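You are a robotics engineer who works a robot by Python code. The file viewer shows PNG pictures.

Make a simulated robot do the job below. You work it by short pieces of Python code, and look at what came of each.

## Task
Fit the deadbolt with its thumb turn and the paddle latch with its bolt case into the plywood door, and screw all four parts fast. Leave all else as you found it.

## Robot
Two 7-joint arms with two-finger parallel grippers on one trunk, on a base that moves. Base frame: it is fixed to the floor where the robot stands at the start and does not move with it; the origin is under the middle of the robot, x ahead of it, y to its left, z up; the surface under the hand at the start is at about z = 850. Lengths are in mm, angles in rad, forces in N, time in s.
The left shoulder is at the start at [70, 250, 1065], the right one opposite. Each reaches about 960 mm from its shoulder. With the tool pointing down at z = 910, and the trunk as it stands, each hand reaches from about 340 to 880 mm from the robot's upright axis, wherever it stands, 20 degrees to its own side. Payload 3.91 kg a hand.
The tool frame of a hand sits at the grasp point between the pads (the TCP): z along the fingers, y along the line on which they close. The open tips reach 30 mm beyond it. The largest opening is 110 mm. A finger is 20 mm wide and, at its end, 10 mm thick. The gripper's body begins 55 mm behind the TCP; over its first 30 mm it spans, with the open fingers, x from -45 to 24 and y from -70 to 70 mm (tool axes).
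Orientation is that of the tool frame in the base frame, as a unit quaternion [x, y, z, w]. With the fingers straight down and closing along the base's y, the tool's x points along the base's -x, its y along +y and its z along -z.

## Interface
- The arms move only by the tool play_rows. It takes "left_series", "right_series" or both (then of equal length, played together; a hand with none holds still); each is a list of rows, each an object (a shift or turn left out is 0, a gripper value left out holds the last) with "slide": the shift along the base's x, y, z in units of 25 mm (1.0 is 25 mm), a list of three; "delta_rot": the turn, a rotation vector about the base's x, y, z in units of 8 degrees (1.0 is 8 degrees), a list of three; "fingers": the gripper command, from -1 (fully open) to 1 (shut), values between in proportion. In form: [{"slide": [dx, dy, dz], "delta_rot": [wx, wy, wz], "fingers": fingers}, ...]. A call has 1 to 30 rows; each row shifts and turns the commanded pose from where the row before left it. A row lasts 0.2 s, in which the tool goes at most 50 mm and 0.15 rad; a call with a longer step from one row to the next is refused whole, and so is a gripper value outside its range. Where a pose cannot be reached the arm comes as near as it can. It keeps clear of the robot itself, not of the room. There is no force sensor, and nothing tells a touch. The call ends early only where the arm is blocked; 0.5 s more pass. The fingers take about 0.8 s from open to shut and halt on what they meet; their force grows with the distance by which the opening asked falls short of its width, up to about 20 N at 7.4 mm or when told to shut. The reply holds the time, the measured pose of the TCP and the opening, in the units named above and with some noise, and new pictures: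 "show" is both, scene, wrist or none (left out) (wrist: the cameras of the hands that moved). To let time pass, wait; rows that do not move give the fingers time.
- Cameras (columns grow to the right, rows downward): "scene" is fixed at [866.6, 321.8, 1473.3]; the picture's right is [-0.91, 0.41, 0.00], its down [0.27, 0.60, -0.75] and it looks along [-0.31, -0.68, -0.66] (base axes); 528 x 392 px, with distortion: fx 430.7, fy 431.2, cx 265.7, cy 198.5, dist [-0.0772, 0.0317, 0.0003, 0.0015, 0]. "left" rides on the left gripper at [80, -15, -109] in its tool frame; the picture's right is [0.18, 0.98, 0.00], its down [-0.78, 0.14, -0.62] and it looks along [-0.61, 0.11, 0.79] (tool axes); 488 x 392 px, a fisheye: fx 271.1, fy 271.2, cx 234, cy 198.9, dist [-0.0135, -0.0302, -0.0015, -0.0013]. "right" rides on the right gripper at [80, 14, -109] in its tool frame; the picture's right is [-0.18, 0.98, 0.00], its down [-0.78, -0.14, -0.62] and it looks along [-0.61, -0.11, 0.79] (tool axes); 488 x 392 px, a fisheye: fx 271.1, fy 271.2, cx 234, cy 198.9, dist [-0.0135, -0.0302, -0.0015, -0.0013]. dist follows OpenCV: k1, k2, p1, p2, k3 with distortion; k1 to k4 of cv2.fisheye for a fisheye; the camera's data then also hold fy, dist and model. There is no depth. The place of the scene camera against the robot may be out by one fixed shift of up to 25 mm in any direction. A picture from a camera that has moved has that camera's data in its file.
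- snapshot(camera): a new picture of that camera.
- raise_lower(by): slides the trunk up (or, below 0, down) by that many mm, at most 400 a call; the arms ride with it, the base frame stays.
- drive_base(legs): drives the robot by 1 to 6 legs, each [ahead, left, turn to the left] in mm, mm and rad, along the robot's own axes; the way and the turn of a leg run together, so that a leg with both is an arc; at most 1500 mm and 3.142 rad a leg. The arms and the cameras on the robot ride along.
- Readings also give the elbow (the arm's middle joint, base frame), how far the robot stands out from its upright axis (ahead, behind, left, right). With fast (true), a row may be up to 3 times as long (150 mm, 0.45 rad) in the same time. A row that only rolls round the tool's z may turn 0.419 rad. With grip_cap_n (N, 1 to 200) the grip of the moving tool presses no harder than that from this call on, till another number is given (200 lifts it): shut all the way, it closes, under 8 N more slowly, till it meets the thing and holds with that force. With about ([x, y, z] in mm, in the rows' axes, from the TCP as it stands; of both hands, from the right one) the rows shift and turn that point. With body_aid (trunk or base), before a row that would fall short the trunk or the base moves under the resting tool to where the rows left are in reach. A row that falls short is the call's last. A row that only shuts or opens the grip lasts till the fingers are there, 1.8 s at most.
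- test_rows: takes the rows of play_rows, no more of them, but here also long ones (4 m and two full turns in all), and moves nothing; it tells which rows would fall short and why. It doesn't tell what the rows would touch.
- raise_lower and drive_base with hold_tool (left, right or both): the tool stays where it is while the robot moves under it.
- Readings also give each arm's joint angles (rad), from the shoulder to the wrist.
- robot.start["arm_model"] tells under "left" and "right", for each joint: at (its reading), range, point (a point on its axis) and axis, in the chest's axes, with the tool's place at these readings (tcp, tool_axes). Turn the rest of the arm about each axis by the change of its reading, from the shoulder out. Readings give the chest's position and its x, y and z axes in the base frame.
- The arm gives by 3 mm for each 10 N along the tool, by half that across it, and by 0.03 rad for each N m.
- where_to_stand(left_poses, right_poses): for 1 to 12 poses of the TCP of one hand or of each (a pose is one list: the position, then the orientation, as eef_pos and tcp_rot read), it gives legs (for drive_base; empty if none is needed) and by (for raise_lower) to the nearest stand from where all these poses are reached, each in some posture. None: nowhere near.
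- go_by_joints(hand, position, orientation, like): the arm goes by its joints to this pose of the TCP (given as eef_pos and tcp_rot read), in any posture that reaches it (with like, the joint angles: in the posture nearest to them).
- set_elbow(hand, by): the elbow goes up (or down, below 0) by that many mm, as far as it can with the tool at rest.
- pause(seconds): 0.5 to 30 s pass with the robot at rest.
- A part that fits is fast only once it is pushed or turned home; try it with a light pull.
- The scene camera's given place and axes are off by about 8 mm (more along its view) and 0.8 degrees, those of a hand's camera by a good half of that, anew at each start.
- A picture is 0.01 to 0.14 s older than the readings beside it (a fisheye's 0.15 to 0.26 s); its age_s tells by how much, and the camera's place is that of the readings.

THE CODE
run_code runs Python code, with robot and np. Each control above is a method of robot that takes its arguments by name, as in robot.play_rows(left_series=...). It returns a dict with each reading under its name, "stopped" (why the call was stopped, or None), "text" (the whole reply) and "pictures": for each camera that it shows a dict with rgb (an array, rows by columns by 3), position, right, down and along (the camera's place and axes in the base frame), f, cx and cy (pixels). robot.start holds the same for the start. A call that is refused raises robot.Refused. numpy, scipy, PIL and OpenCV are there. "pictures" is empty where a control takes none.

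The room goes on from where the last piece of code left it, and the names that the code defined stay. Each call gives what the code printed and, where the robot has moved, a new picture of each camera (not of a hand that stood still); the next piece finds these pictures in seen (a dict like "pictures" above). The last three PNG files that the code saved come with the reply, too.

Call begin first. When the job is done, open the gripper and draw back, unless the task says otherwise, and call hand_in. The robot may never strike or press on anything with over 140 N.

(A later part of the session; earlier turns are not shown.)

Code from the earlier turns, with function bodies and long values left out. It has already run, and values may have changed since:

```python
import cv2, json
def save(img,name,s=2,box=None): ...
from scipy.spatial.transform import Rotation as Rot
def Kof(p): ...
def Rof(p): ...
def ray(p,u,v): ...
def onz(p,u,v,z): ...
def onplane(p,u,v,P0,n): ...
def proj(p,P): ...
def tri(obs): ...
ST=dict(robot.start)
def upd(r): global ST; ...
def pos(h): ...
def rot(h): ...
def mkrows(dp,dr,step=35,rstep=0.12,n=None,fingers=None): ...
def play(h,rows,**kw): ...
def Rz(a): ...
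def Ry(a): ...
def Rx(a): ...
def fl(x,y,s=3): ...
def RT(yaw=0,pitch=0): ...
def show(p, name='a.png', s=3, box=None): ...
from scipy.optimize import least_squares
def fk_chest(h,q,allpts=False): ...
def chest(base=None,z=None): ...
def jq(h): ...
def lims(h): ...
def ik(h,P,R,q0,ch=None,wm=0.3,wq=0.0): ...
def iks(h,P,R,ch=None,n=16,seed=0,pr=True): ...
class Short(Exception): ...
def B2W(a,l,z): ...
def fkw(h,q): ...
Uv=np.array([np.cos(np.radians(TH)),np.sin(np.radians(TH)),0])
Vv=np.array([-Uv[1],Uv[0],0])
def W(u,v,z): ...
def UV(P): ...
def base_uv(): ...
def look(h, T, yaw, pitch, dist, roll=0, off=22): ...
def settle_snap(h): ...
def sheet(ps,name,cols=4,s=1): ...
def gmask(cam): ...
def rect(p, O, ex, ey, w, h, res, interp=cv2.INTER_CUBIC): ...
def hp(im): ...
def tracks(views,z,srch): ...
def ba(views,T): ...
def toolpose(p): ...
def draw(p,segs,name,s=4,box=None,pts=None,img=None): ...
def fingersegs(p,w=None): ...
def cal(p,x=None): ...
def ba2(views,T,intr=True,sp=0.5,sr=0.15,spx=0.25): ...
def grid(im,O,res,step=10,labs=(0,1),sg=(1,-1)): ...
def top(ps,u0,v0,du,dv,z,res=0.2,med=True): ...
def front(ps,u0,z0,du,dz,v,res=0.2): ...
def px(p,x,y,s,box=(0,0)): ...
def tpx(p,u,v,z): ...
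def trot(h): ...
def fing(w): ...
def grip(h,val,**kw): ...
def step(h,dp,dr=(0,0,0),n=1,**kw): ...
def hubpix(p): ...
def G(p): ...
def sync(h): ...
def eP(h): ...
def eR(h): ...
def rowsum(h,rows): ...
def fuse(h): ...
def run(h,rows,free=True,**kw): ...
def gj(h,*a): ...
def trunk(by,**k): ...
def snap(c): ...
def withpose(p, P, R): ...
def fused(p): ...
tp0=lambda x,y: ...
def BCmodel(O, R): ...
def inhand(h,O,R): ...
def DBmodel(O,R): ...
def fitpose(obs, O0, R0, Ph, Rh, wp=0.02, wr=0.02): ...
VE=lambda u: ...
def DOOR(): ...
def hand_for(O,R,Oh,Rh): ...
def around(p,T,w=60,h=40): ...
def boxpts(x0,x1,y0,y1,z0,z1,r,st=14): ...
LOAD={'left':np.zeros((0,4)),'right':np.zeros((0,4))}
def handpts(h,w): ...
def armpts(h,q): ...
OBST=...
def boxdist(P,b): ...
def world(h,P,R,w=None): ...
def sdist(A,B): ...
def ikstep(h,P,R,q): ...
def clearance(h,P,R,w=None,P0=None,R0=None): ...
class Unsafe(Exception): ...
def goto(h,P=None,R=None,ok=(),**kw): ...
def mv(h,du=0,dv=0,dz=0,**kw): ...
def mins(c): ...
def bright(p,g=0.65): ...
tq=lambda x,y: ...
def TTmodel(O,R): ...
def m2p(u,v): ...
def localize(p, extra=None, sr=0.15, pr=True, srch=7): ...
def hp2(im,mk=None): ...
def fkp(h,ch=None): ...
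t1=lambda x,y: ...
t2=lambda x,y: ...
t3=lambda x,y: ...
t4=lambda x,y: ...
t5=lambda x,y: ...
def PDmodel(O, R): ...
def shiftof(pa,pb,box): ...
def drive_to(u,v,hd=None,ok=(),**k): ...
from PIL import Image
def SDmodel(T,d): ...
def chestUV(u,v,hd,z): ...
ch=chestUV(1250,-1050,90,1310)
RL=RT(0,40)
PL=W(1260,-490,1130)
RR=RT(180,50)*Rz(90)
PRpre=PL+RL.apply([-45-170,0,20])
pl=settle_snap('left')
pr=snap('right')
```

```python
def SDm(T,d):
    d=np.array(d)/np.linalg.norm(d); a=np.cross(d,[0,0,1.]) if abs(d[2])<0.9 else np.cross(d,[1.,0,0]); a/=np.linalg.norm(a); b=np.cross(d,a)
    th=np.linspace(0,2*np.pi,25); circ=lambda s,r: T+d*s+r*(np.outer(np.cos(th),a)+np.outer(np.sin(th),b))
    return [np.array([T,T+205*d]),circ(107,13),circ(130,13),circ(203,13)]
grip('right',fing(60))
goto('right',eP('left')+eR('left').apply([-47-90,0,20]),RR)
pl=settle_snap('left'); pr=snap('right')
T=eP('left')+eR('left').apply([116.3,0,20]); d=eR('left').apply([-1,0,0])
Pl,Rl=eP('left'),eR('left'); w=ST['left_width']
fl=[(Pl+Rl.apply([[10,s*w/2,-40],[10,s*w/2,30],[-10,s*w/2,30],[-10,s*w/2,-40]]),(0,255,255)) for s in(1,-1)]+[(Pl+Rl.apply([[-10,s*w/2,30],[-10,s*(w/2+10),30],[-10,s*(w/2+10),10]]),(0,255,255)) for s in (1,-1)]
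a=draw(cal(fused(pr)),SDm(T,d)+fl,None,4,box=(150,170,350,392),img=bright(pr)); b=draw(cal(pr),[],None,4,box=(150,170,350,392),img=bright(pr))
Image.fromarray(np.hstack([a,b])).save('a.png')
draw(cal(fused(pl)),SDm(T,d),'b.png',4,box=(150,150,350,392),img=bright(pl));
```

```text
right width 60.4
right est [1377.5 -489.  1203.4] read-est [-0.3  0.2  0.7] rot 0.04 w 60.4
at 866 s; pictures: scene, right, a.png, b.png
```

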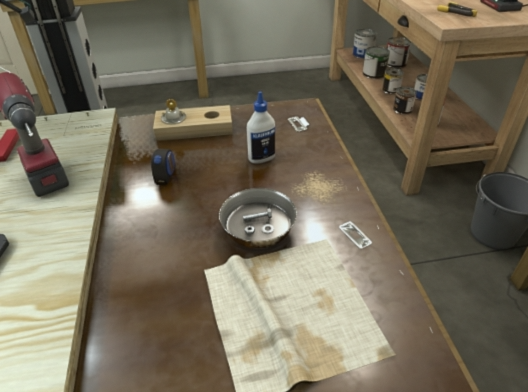

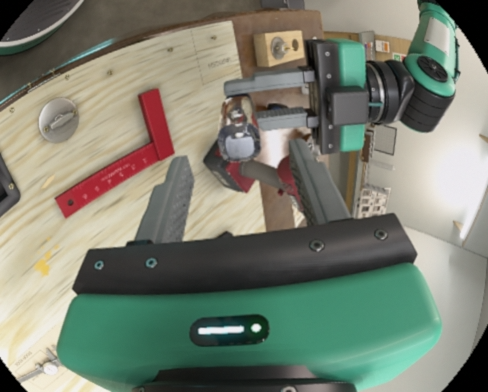

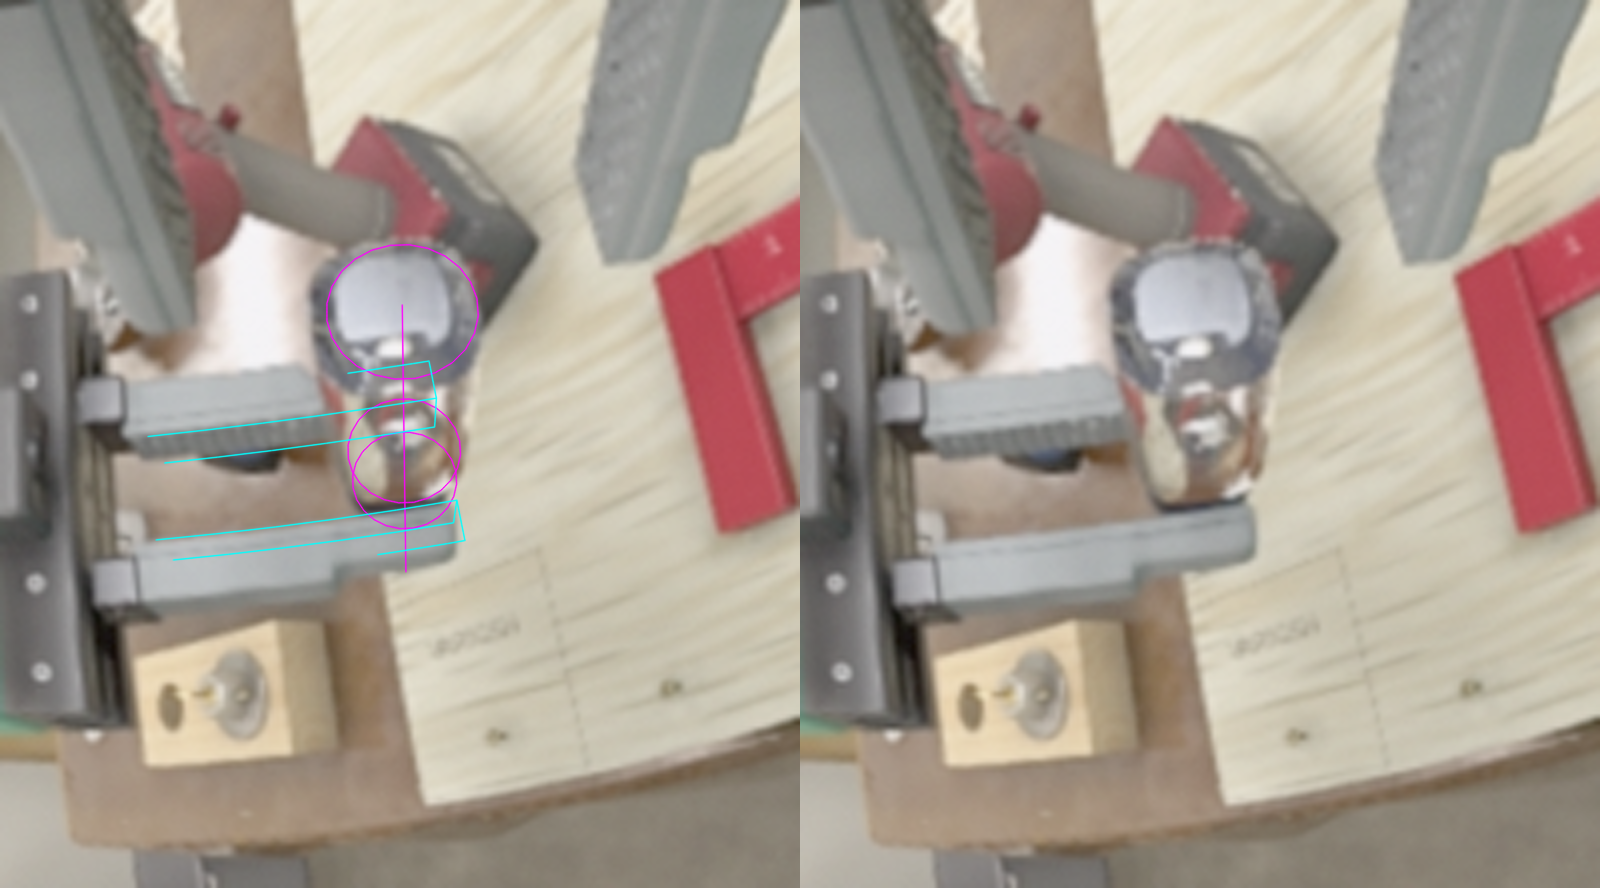

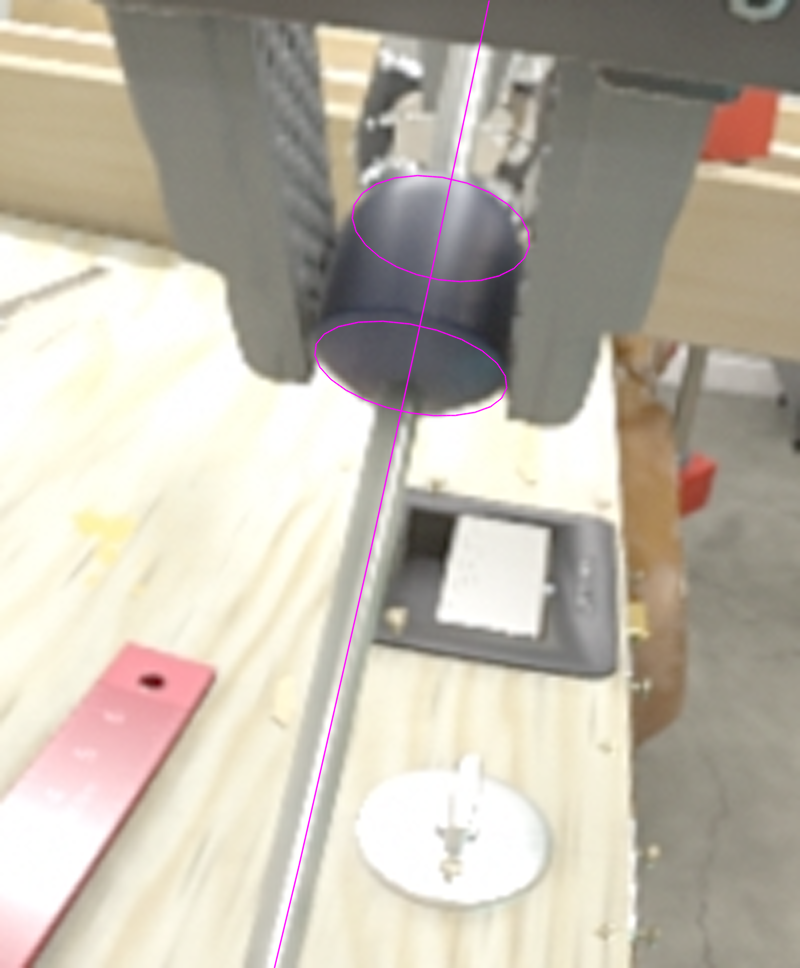

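```python
LOAD['left']=np.array([[x,0,20,5] for x in(30,50,70,90,105,118)])
PRg=eP('left')+eR('left').apply([-47,0,20])+RR.apply([1,1,0])
print(mins(clearance('right',PRg,RR)))
goto('right',PRg+RR.apply([0,0,-25]),RR,step=8,ok=('hands',))
pl=settle_snap('left'); pr=snap('right')
a=draw(cal(fused(pr)),SDm(T,d)+fl,None,4,box=(150,150,350,392),img=bright(pr)); b=draw(cal(pr),[],None,4,box=(150,150,350,392),img=bright(pr))
Image.fromarray(np.hstack([a,b])).save('a.png')
print(UV(pos('left')-eP('left')))
```

```text
{'hands': 9, 'arm-clamp': 31}
right est [1327.9 -491.  1161.8] read-est [ 0.8 -0.9  0.1] rot 0.05 w 60.4
[-0.3  0.6 -0.1]
at 868 s; pictures: scene, right, a.png
```

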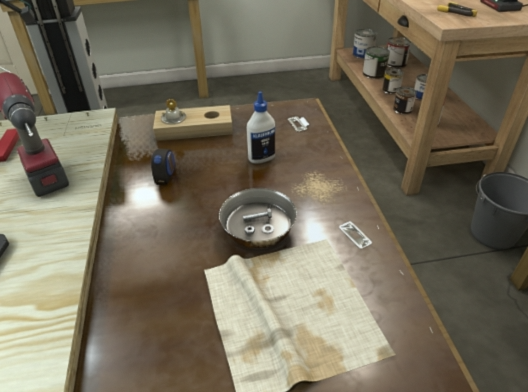

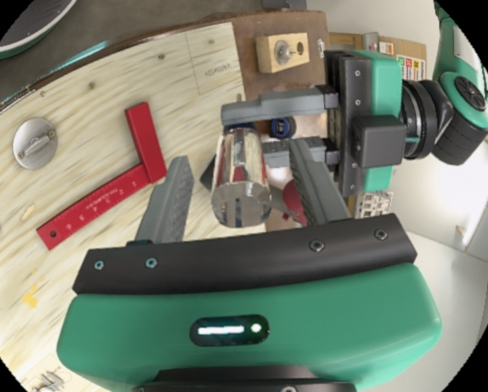

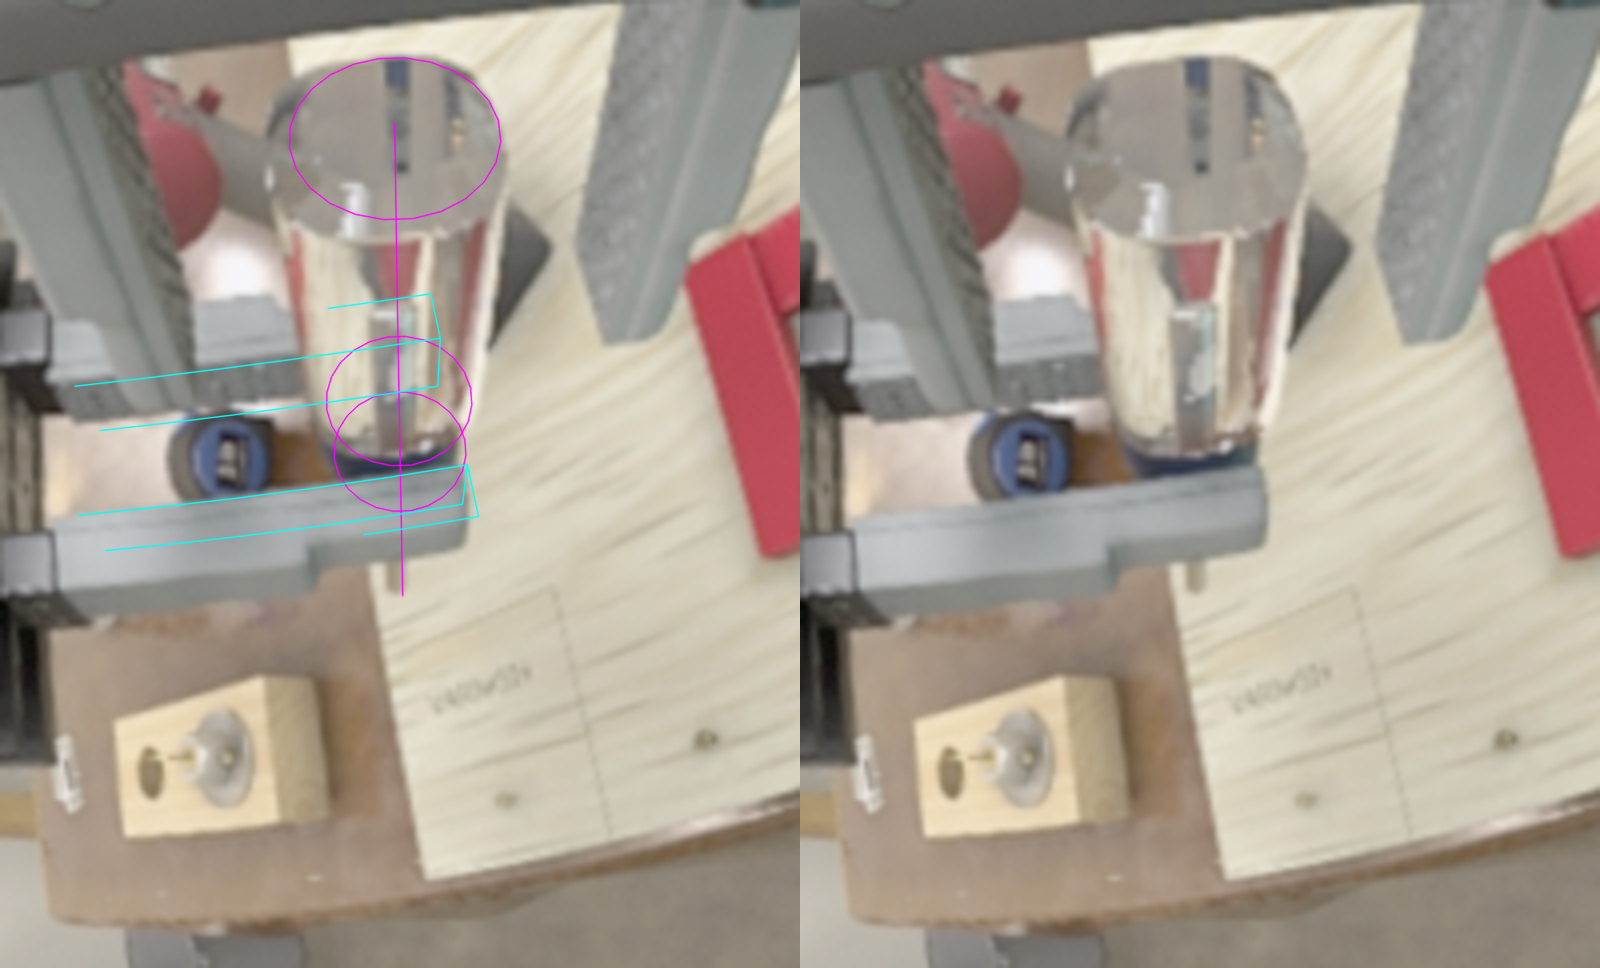

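```python
PRg2=PRg+RR.apply([0,0.3,0])
goto('right',PRg2+RR.apply([0,0,-8]),RR,step=4,ok=('hands',))
goto('right',PRg2,RR,step=3,ok=('hands',))
pl=settle_snap('left'); pr=snap('right')
a=draw(cal(pr),[],None,3,box=(150,130,350,392),img=bright(pr)); a2=draw(cal(pl),[],None,3,box=(150,130,350,392),img=bright(pl))
print(UV(pos('left')-eP('left')))
grip('right',1,grip_cap_n=200)
pl=settle_snap('left'); pr=snap('right')
b=draw(cal(pr),[],None,3,box=(150,130,350,392),img=bright(pr)); b2=draw(cal(pl),[],None,3,box=(150,130,350,392),img=bright(pl))
Image.fromarray(np.hstack([a,b])).save('a.png'); Image.fromarray(np.hstack([a2,b2])).save('b.png')
print(UV(pos('left')-eP('left')),UV(pos('right')-eP('right')),ST['left_width'],ST['right_width'])
HAND=(eP('left'),eR('left'),eP('right'),eR('right'),base_uv(),ST['chest position'],jq('left'),jq('right'))
```

```text
right est [1314.2 -490.3 1151. ] read-est [ 0.3  0.2 -0. ] rot 0.06 w 60.4
right est [1308.4 -490.2 1146.1] read-est [1.2 0.7 0.8] rot 0.06 w 60.4
[-0.4  0.6 -0.1]
right width 27.9
[-0.1  0.7  1.1] [1.2 0.3 1. ] 26.3 27.9
at 873 s; pictures: scene, right, a.png, b.png
```

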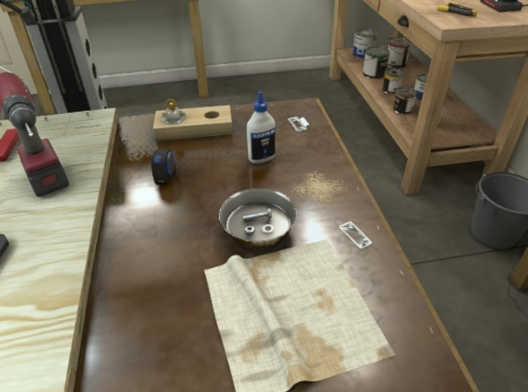

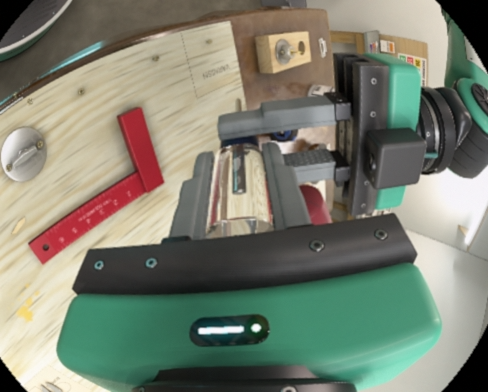

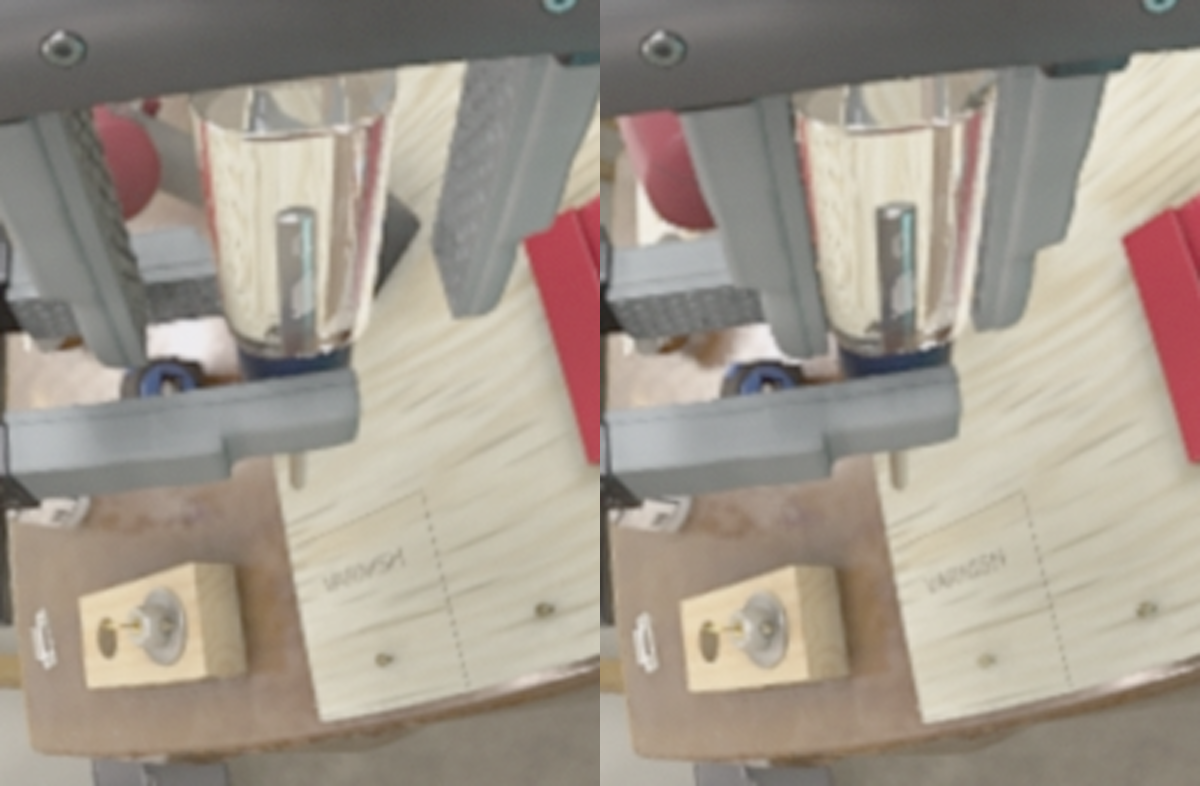

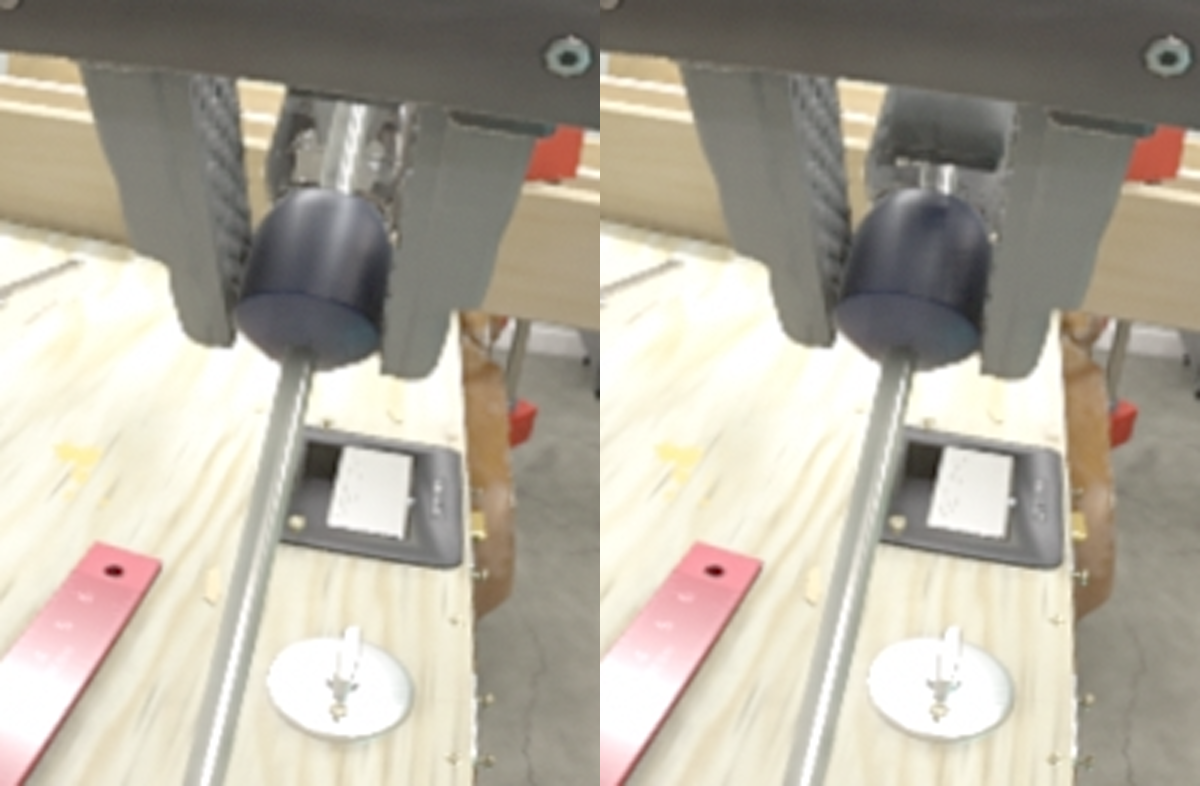

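```python
grip('left',fing(60))
pr0=snap('right')
LOAD['left']=np.zeros((0,4))
goto('left',eP('left')+eR('left').apply([10,0,-30]),eR('left'),step=8,ok=('hands',))
goto('left',eP('left')+eR('left').apply([20,0,-70]),eR('left'),step=20,ok=('hands',))
LOAD['right']=np.array([[0,0,z,14] for z in(-30,-10,10,30,48)]+[[0,0,z,4] for z in(65,80,95,110,125,140,150,159)])
pl=settle_snap('left'); pr=snap('right')
T=eP('right')+eR('right').apply([0,0,163]); d=eR('right').apply([0,0,-1])
a=draw(cal(pr0),[],None,3,box=(150,130,350,392),img=bright(pr0))
b=draw(cal(fused(pr)),SDm(T,d),None,3,box=(150,130,350,392),img=bright(pr))
Image.fromarray(np.hstack([a,b])).save('a.png'); draw(cal(fused(pl)),SDm(T,d),'b.png',2);print(ST['right_width'])
```

```text
left width 60.1
left est [1233.5 -489.6 1147.3] read-est [0.7 0.  0.9] rot 0.15 w 60.1
left est [1173.7 -489.2 1188.8] read-est [0.7 0.5 1.1] rot 0.08 w 60.1
27.9
at 878 s; pictures: scene, left, a.png, b.png
```

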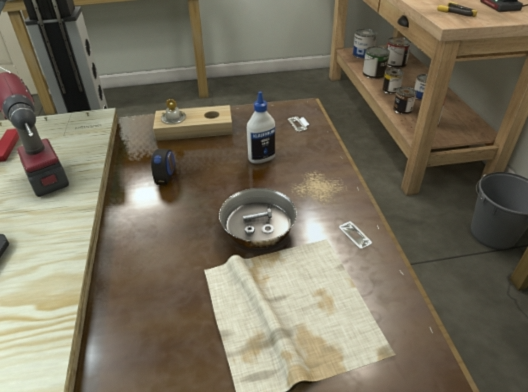

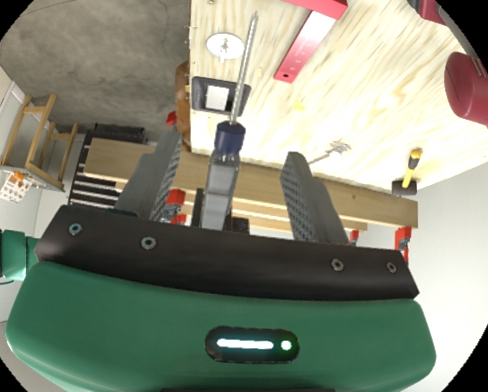

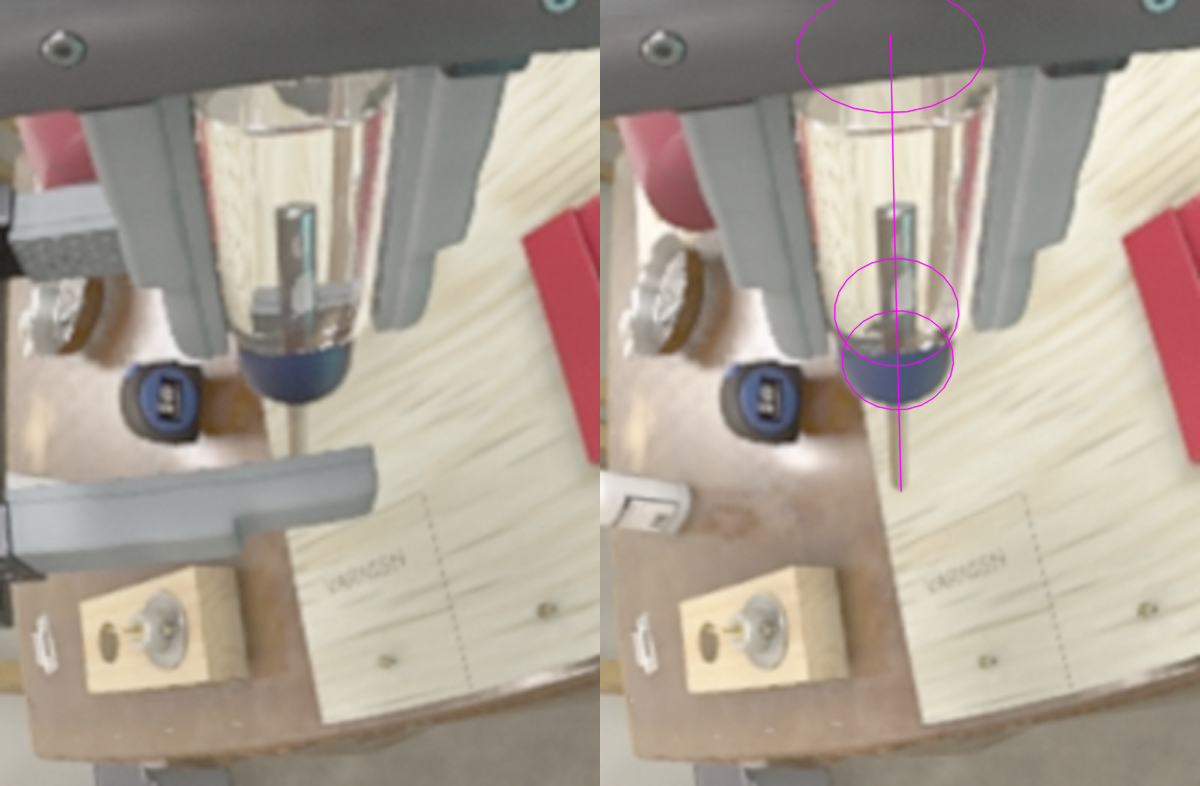

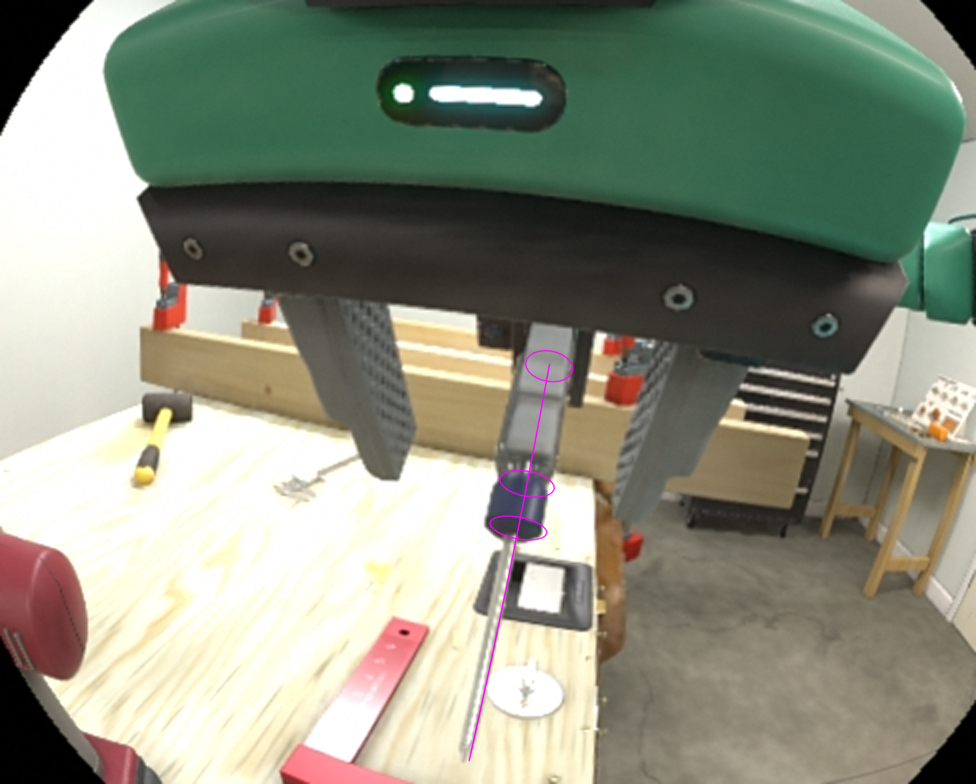

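```python
LT=161.5
SCR={'T1':W(1364.9,-513.1,899.8),'T2':W(1414.5,-513.1,899.8),'P1':W(1498.3,-474.8,898.8),'P2':W(1621,-474.8,898.8)}
for b in((1270,-1130,90,1340),(1300,-1150,85,1340)):
    ch=chestUV(*b); print(b)
    for k in('T1','P2'):
        q0=np.array([1.8,0.6,-1.5,1.6,1.9,-1.6,1.0])
        q,e,er,m=ik('right',SCR[k]+[0,0,LT],RT(90,0),q0,ch); print(k,'R',q.round(2),round(e,1),round(m,2),UV(ch[1]@fk_chest('right',q,True)[2][3]+ch[0]))
        for yaw in(0,30):
            P,R=look('left',SCR[k],yaw,52,200,off=15)
            q,e,er,m=ik('left',P,R,jq('left'),ch); print('  L',yaw,q.round(2),round(e,1),round(m,2),UV(ch[1]@fk_chest('left',q,True)[2][3]+ch[0]),UV(P))
```

```text
(1270, -1130, 90, 1340)
T1 R [ 1.5  0.5 -1.7  1.6  1.5 -1.4  1.1] 0.0 0.6 [1680.2 -698.  1312. ]
  L 0 [ 1.   0.4 -1.4  1.3  1.8 -0.8 -1. ] 0.0 0.78 [ 887.9 -735.7 1149.6] [1315.9 -498.1  973.9]
  L 30 [ 0.9  0.5 -1.4  1.6  0.9 -0.6  0.2] 0.0 0.86 [ 855.8 -765.2 1127.1] [1315.  -524.6  973.9]
P2 R [ 1.5  0.9 -1.6  1.4  1.5 -1.4  0.6] 0.0 0.6 [1808.4 -788.8 1310.3]
  L 0 [ 1.2 -0.4 -1.6  0.3  2.2 -0.8 -1.3] 0.9 0.0 [1193.  -730.6 1201.2] [1572.  -459.8  972.9]
  L 30 [ 1.1 -0.2 -1.6  0.9  0.9 -0.5  0.3] 0.0 0.21 [1112.9 -715.6 1164.9] [1571.1 -486.3  972.9]
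(1300, -1150, 85, 1340)
T1 R [ 1.5  0.2 -1.7  1.4  1.5 -1.4  1. ] 0.0 0.6 [1665.2 -721.6 1311.3]
  L 0 [ 1.1  0.5 -1.4  1.4  2.  -0.8 -1.1] 0.0 0.89 [ 893.5 -735.2 1172.9] [1315.9 -498.1  973.9]
  L 30 [ 0.9  0.6 -1.4  1.7  0.9 -0.6  0.2] 0.0 0.82 [ 860.8 -770.  1145.5] [1315.  -524.6  973.9]
P2 R [ 1.5  0.6 -1.7  1.3  1.5 -1.4  0.6] 0.0 0.6 [1801.9 -792.7 1309.9]
  L 0 [ 1.2 -0.1 -1.5  0.6  2.1 -0.7 -1.2] 0.1 0.26 [1164.4 -705.6 1192.3] [1572.  -459.8  972.9]
  L 30 [ 1.1 -0.  -1.6  1.1  0.9 -0.5  0.3] 0.0 0.4 [1108.3 -704.1 1167.1] [1571.1 -486.3  972.9]
at 878 s; pictures: none, as the robot has not moved
```

```python
goto('left',eP('left')+W(-50,0,20),eR('left'),ok=('hands',))
goto('right',W(1400,-500,1200),RT(90,0),step=25,rstep=0.1)
print(jq('right').round(2),UV(ST['right_elbow']))
drive_to(1300,-1130,85)
trunk(25)
print(UV(pos('left')),UV(pos('right')),ST['chest position'])
C0=W(1455,-500,935)
goto('right',C0+[0,0,LT],RT(90,0),step=25,rstep=0.1)
print(jq('right').round(2),UV(ST['right_elbow']))
grip('left',-1)
P,R=look('left',C0,20,55,190,off=15)
print(mins(clearance('left',P,R)))
goto('left',P,R,step=25,rstep=0.1)
print(jq('left').round(2),UV(ST['left_elbow']))
pl=settle_snap('left'); pr=snap('right')
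sheet([pl,pr],'a.png',2,2)
```

```text
left est [1124.1 -489.3 1209.3] read-est [ 0.7 -0.3  0.8] rot 0.09 w 60.1
right est [1401.5 -500.3 1199.7] read-est [ 0.7 -0.1 -0.1] rot 0.02 w 27.9
[ 1.9  0.7 -1.7  1.9  1.8 -1.5  1.2] [1733.2 -669.1 1407.8]
base [ 1300.1 -1131.7    84.6] stopped None []
[1220.7 -558.8 1233.3] [1494.2 -590.3 1225.5] [965.3, -1423.2, 1335.5]
right est [1456.2 -502.8 1096.6] read-est [ 0.5 -1.2  0. ] rot 0.01 w 27.9
[ 1.7  0.4 -1.8  1.5  1.7 -1.4  1. ] [1742.7 -733.9 1362.5]
left width 109.9
{'hands': 35, 'thumb': 68}
left est [1410.1 -499.8 1004.5] read-est [0.2 0.2 0.3] rot 0.02 w 109.9
[ 1.2  0.5 -1.7  1.6  1.1 -0.4  0.1] [ 924.7 -682.1 1208.9]
at 893 s; pictures: scene, right, left, a.png
```

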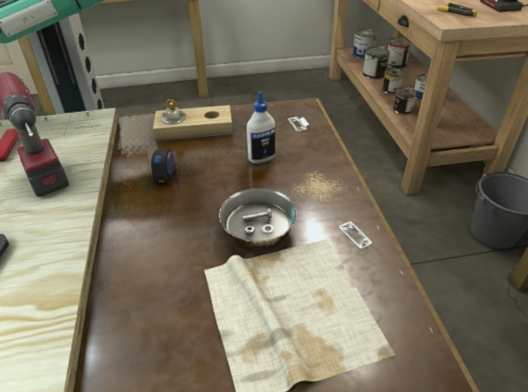

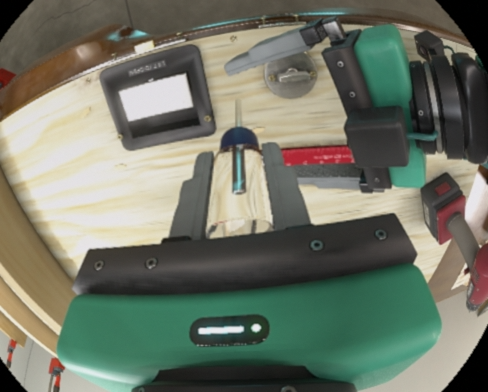

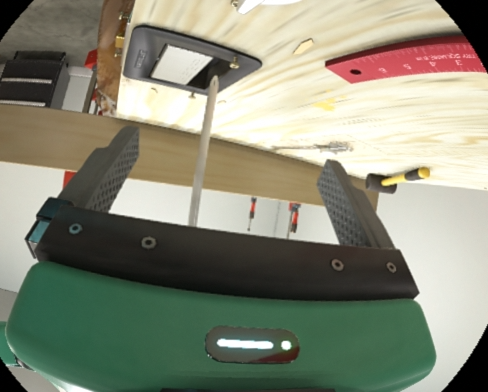

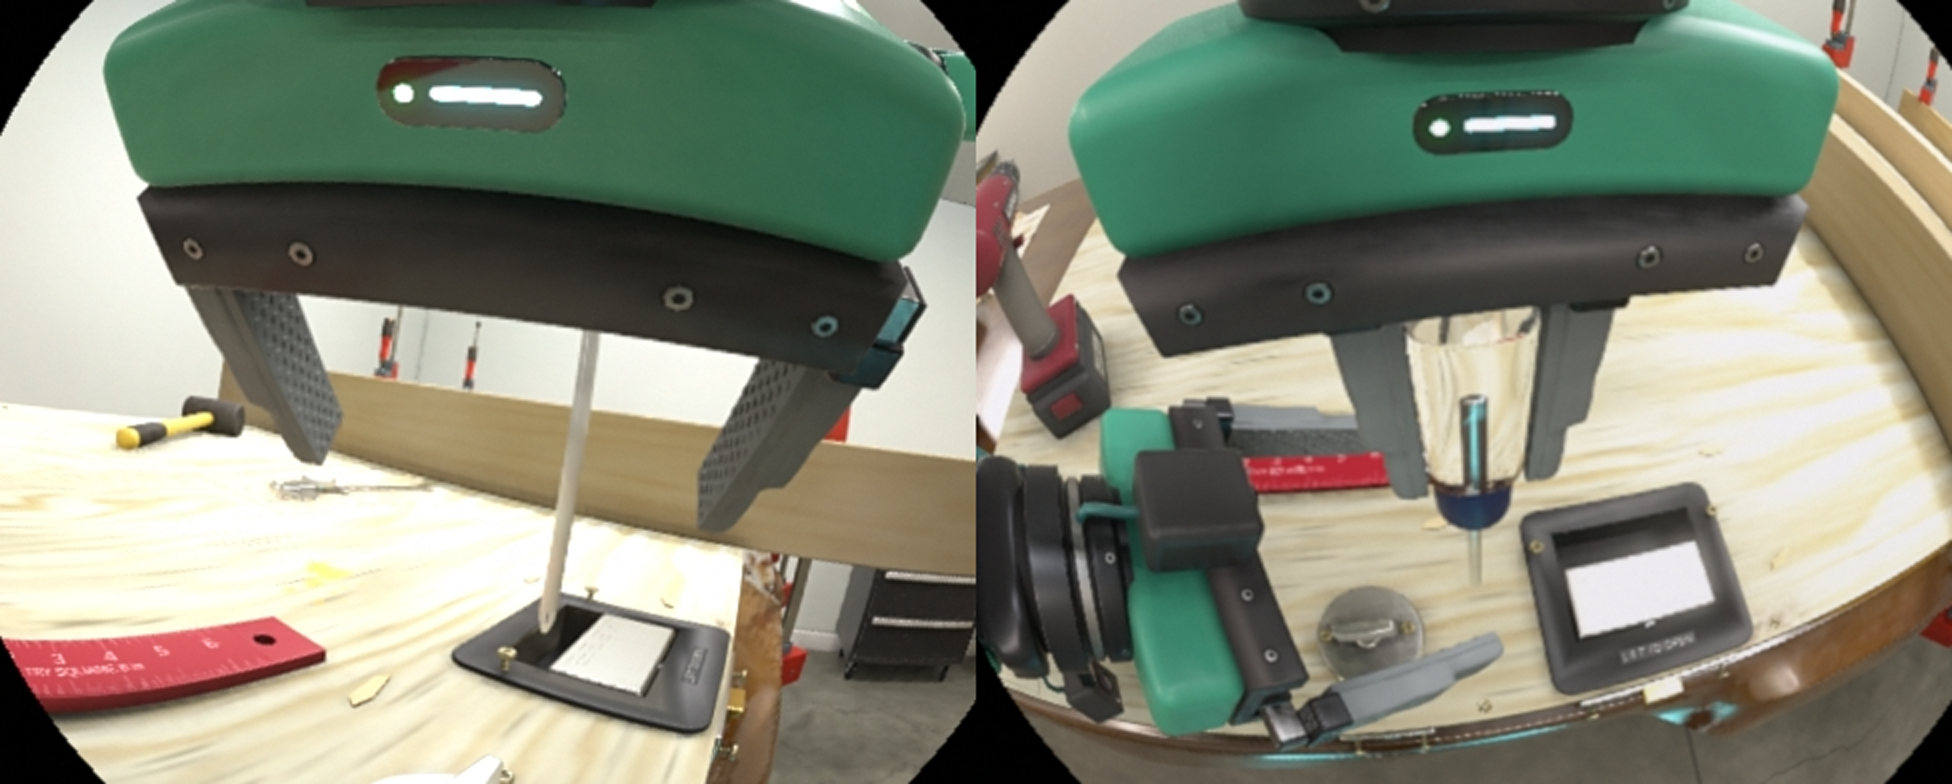

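```python
def rollclear(h='right'):
    out={}
    for a in range(0,360,20):
        R=eR(h)*Rz(a); A=world(h,eP(h),R,ST[h+'_width']); o='left'
        Bo=np.vstack([world(o,pos(o),rot(o)),armpts(o,jq(o))])
        out['hands']=min(out.get('hands',1e9),sdist(A,Bo))
        for k,b in OBST.items(): out[k]=min(out.get(k,1e9),boxdist(A,b))
    return mins(out)
print(rollclear())
def roll(ang,h='right',rs=0.3,free=False):
    dr=eR(h).apply([0,0,1])*np.radians(ang)
    return run(h,mkrows([0,0,0],dr,rstep=rs),free)
CP=[]
def rec():
    upd(robot.pause(seconds=0.5)); pl=snap('left'); pr=snap('right'); CP.append((pl,pr,eP('right'),eR('right'),jq('right'))); print(jq('right').round(3),UV(pos('right')-eP('right')),UV(np.degrees((rot('right')*eR('right').inv()).as_rotvec())))
if rollclear().get('hands',99)>15:
    roll(90); rec()
    for i in range(6): roll(-45); rec()
    bx=around(CP[0][0],C0+[0,0,10],20,35)
    ims=[draw(cal(c[0]),[],None,7,box=bx) for c in CP]
    Image.fromarray(np.hstack(ims)).save('a.png'); print(bx)
```

```text
{'hands': 35, 'door': 48, 'thumb': 36, 'paddle': 47}
[ 1.7  0.4 -1.9  1.5  1.7 -1.3  2.5] [-0.2  0.6  0.5] [-0.1 -0.1  0.1]
[ 1.7  0.4 -1.8  1.5  1.7 -1.4  1.8] [-1.7  0.3 -0.8] [-0.2 -0.1 -0. ]
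[ 1.7  0.4 -1.8  1.5  1.7 -1.4  1. ] [-0.6  0.8  0.8] [-0.3 -0.  -0.1]
[ 1.6  0.4 -1.8  1.5  1.6 -1.4  0.2] [-0.3  1.6  0.6] [-0.1  0.   0.1]
[ 1.6  0.4 -1.8  1.5  1.6 -1.4 -0.6] [-0.6  1.3 -0.1] [-0. -0.  0.]
[ 1.6  0.4 -1.7  1.5  1.6 -1.4 -1.4] [-0.7  0.7  0.5] [-0.3 -0.  -0.2]
[ 1.6  0.4 -1.7  1.5  1.6 -1.4 -2.2] [-1.7  0.3  0.2] [-0.1 -0.2 -0.1]
(251, 263, 291, 333)
at 905 s; pictures: scene, right, a.png
```

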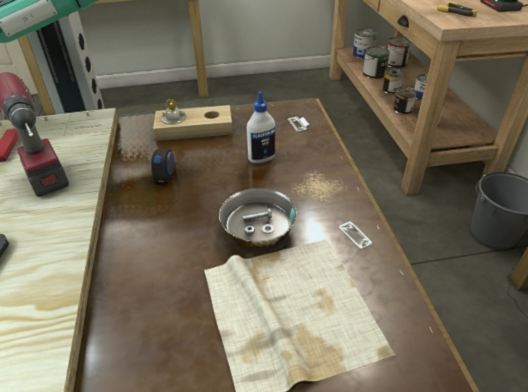

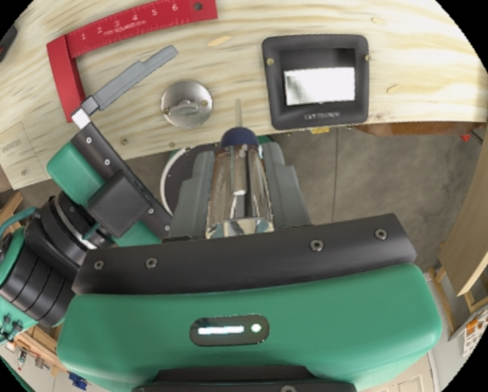

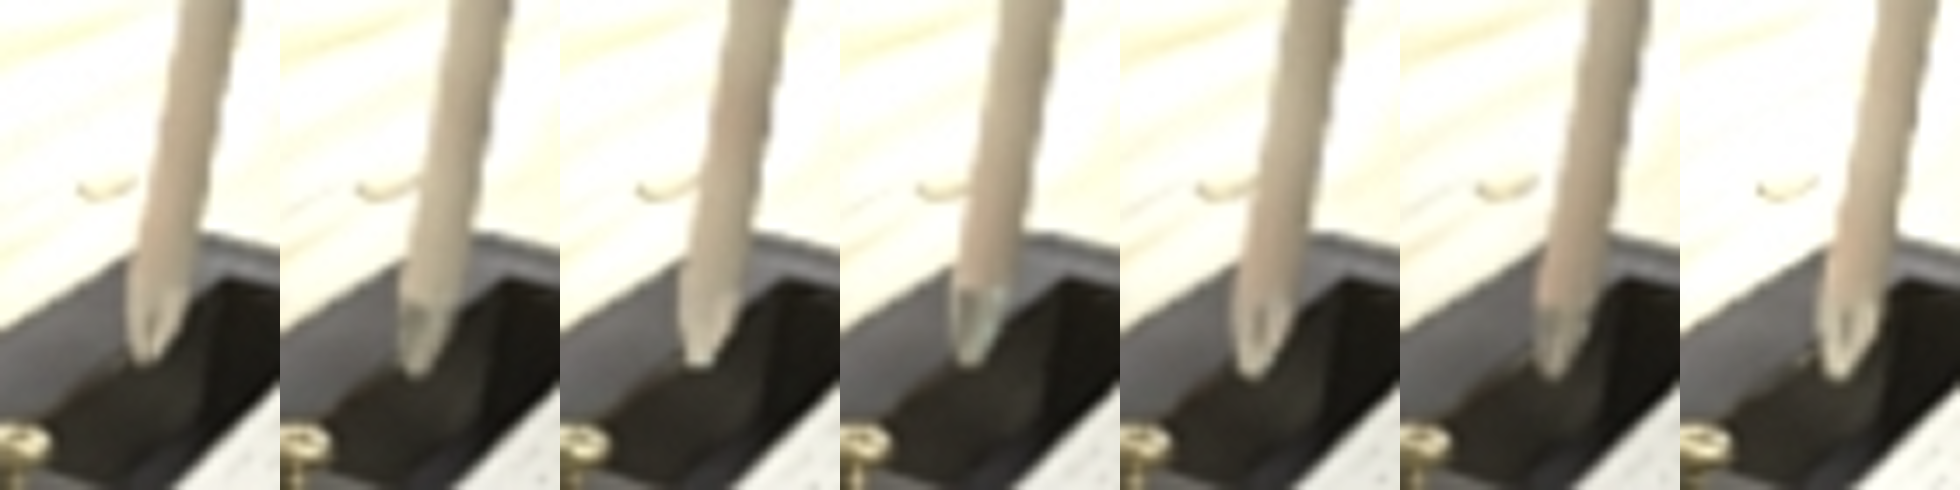

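```python
obs=[(147,365),(135,378),(139,366),(129,367),(133,379),(151,379),(158,380)]
def f(x):
    r=[]
    for c,o in zip(CP,obs):
        p,u,v=px(fused(CP[0][0]),o[0],o[1],7,bx[:2]); Pr,Rr=toolpose(fused(c[1]))
        r+=list(proj(p,Pr+Rr.apply(x[:3])+x[3]*W(0.34,-0.94,0))-[u,v])
    return np.array(r)
s=least_squares(f,[0,0,161,0]); print(np.round(s.x,2).tolist(),np.round(s.fun,1).tolist())
rows=[]
for k,S in SCR.items():
    u,v,z=UV(S); ims=[]
    for c in CP:
        im,mk,_=rect(cal(fused(c[1])),W(u-12,v+12,z),Uv,-Vv,240,240,0.1); im=im.copy(); cv2.circle(im,(120,120),42,(255,0,255),1); ims.append(im)
    rows.append(np.hstack(ims))
Image.fromarray(np.vstack(rows)).save('a.png')
```

```text
[-1.35, -0.06, 164.27, -0.3] [-0.2, -0.3, -0.4, 1.1, 0.5, -0.3, 0.0, -0.6, -0.5, -0.1, 0.2, 0.0, 0.4, 0.2]
at 905 s; pictures: a.png
```

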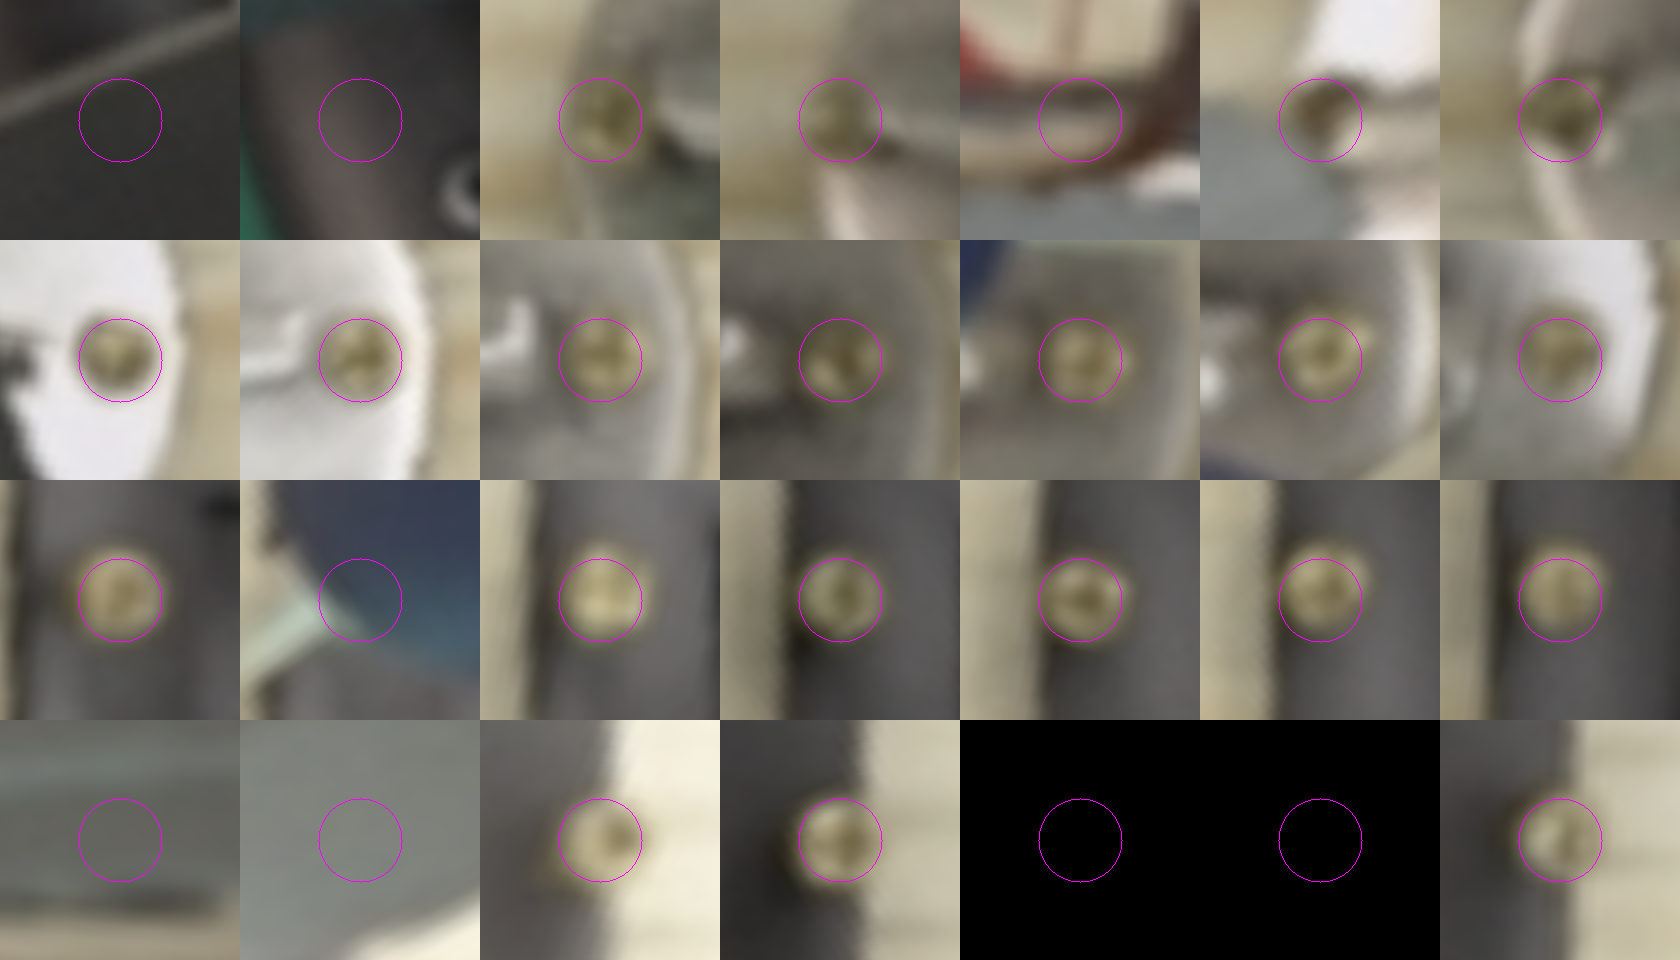

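```python
TIP=np.array([-1.35,-0.05,163.5])
LOAD['right']=np.array([[0,0,z,14] for z in(-30,-10,10,30,48)]+[[0,0,z,4] for z in(65,80,95,110,125,140,150,159)])
SCR={'T1':W(1365.1,-512.8,899.8),'T2':W(1414.7,-512.7,899.8),'P1':W(1498.5,-474.2,898.8),'P2':W(1621,-475.0,898.8)}
def tipP(): return eP('right')+eR('right').apply(TIP)
def tipRead(): return pos('right')+rot('right').apply(TIP)
def gotip(T,R=None,**k):
    R=eR('right') if R is None else R
    return goto('right',T-R.apply(TIP),R,**k)
def upright(ax):
    z=eR('right').apply([0,0,1]); c=np.cross(z,ax); return Rot.from_rotvec(c)*eR('right')
DN=np.array([0,0,-1.])
gotip(SCR['P1']+[0,0,35],upright(DN),step=15)
P,R=look('left',SCR['P1'],20,56,180,off=15)
print(mins(clearance('left',P,R)))
goto('left',P,R,step=15)
gotip(SCR['P1']+[0,0,5],upright(DN),step=8,ok=('paddle',))
print(rollclear(),jq('right').round(2))
def view(S,name='a.png',w=22,h=26,s=12,model=True):
    pl=settle_snap('left'); pr=snap('right'); ims=[]
    for p in(pl,pr):
        bx=around(p,S,w,h); ims.append(draw(cal(p),[],None,s,box=bx,img=bright(p,0.8)))
        if model: ims.append(draw(cal(fused(p)),[np.array([tipP(),tipP()-eR('right').apply([0,0,30])])],None,s,box=bx,pts=[S],img=bright(p,0.8)))
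    if name: Image.fromarray(np.hstack(ims)).save(name)
    return pl,pr
pl,pr=view(SCR['P1'],s=10)
```

```text
right est [1498.3 -471.9 1097.8] read-est [-0.   0.1  0.1] rot 0.01 w 27.9
{'hands': 39, 'door': 37, 'square': 47, 'stock': 63, 'thumb': 24, 'paddle': 40}
left est [1461.4 -471.5  962.3] read-est [ 1.   0.6 -0.4] rot 0.04 w 109.9
right est [1498.7 -473.2 1067.1] read-est [ 0.1 -0.4 -0.2] rot 0.20 w 27.9
{'hands': 32, 'table': 54, 'door': 18, 'paddle': 5} [ 1.5  0.5 -1.7  1.4  1.6 -1.4 -2.3]
at 910 s; pictures: scene, right, left, a.png
```

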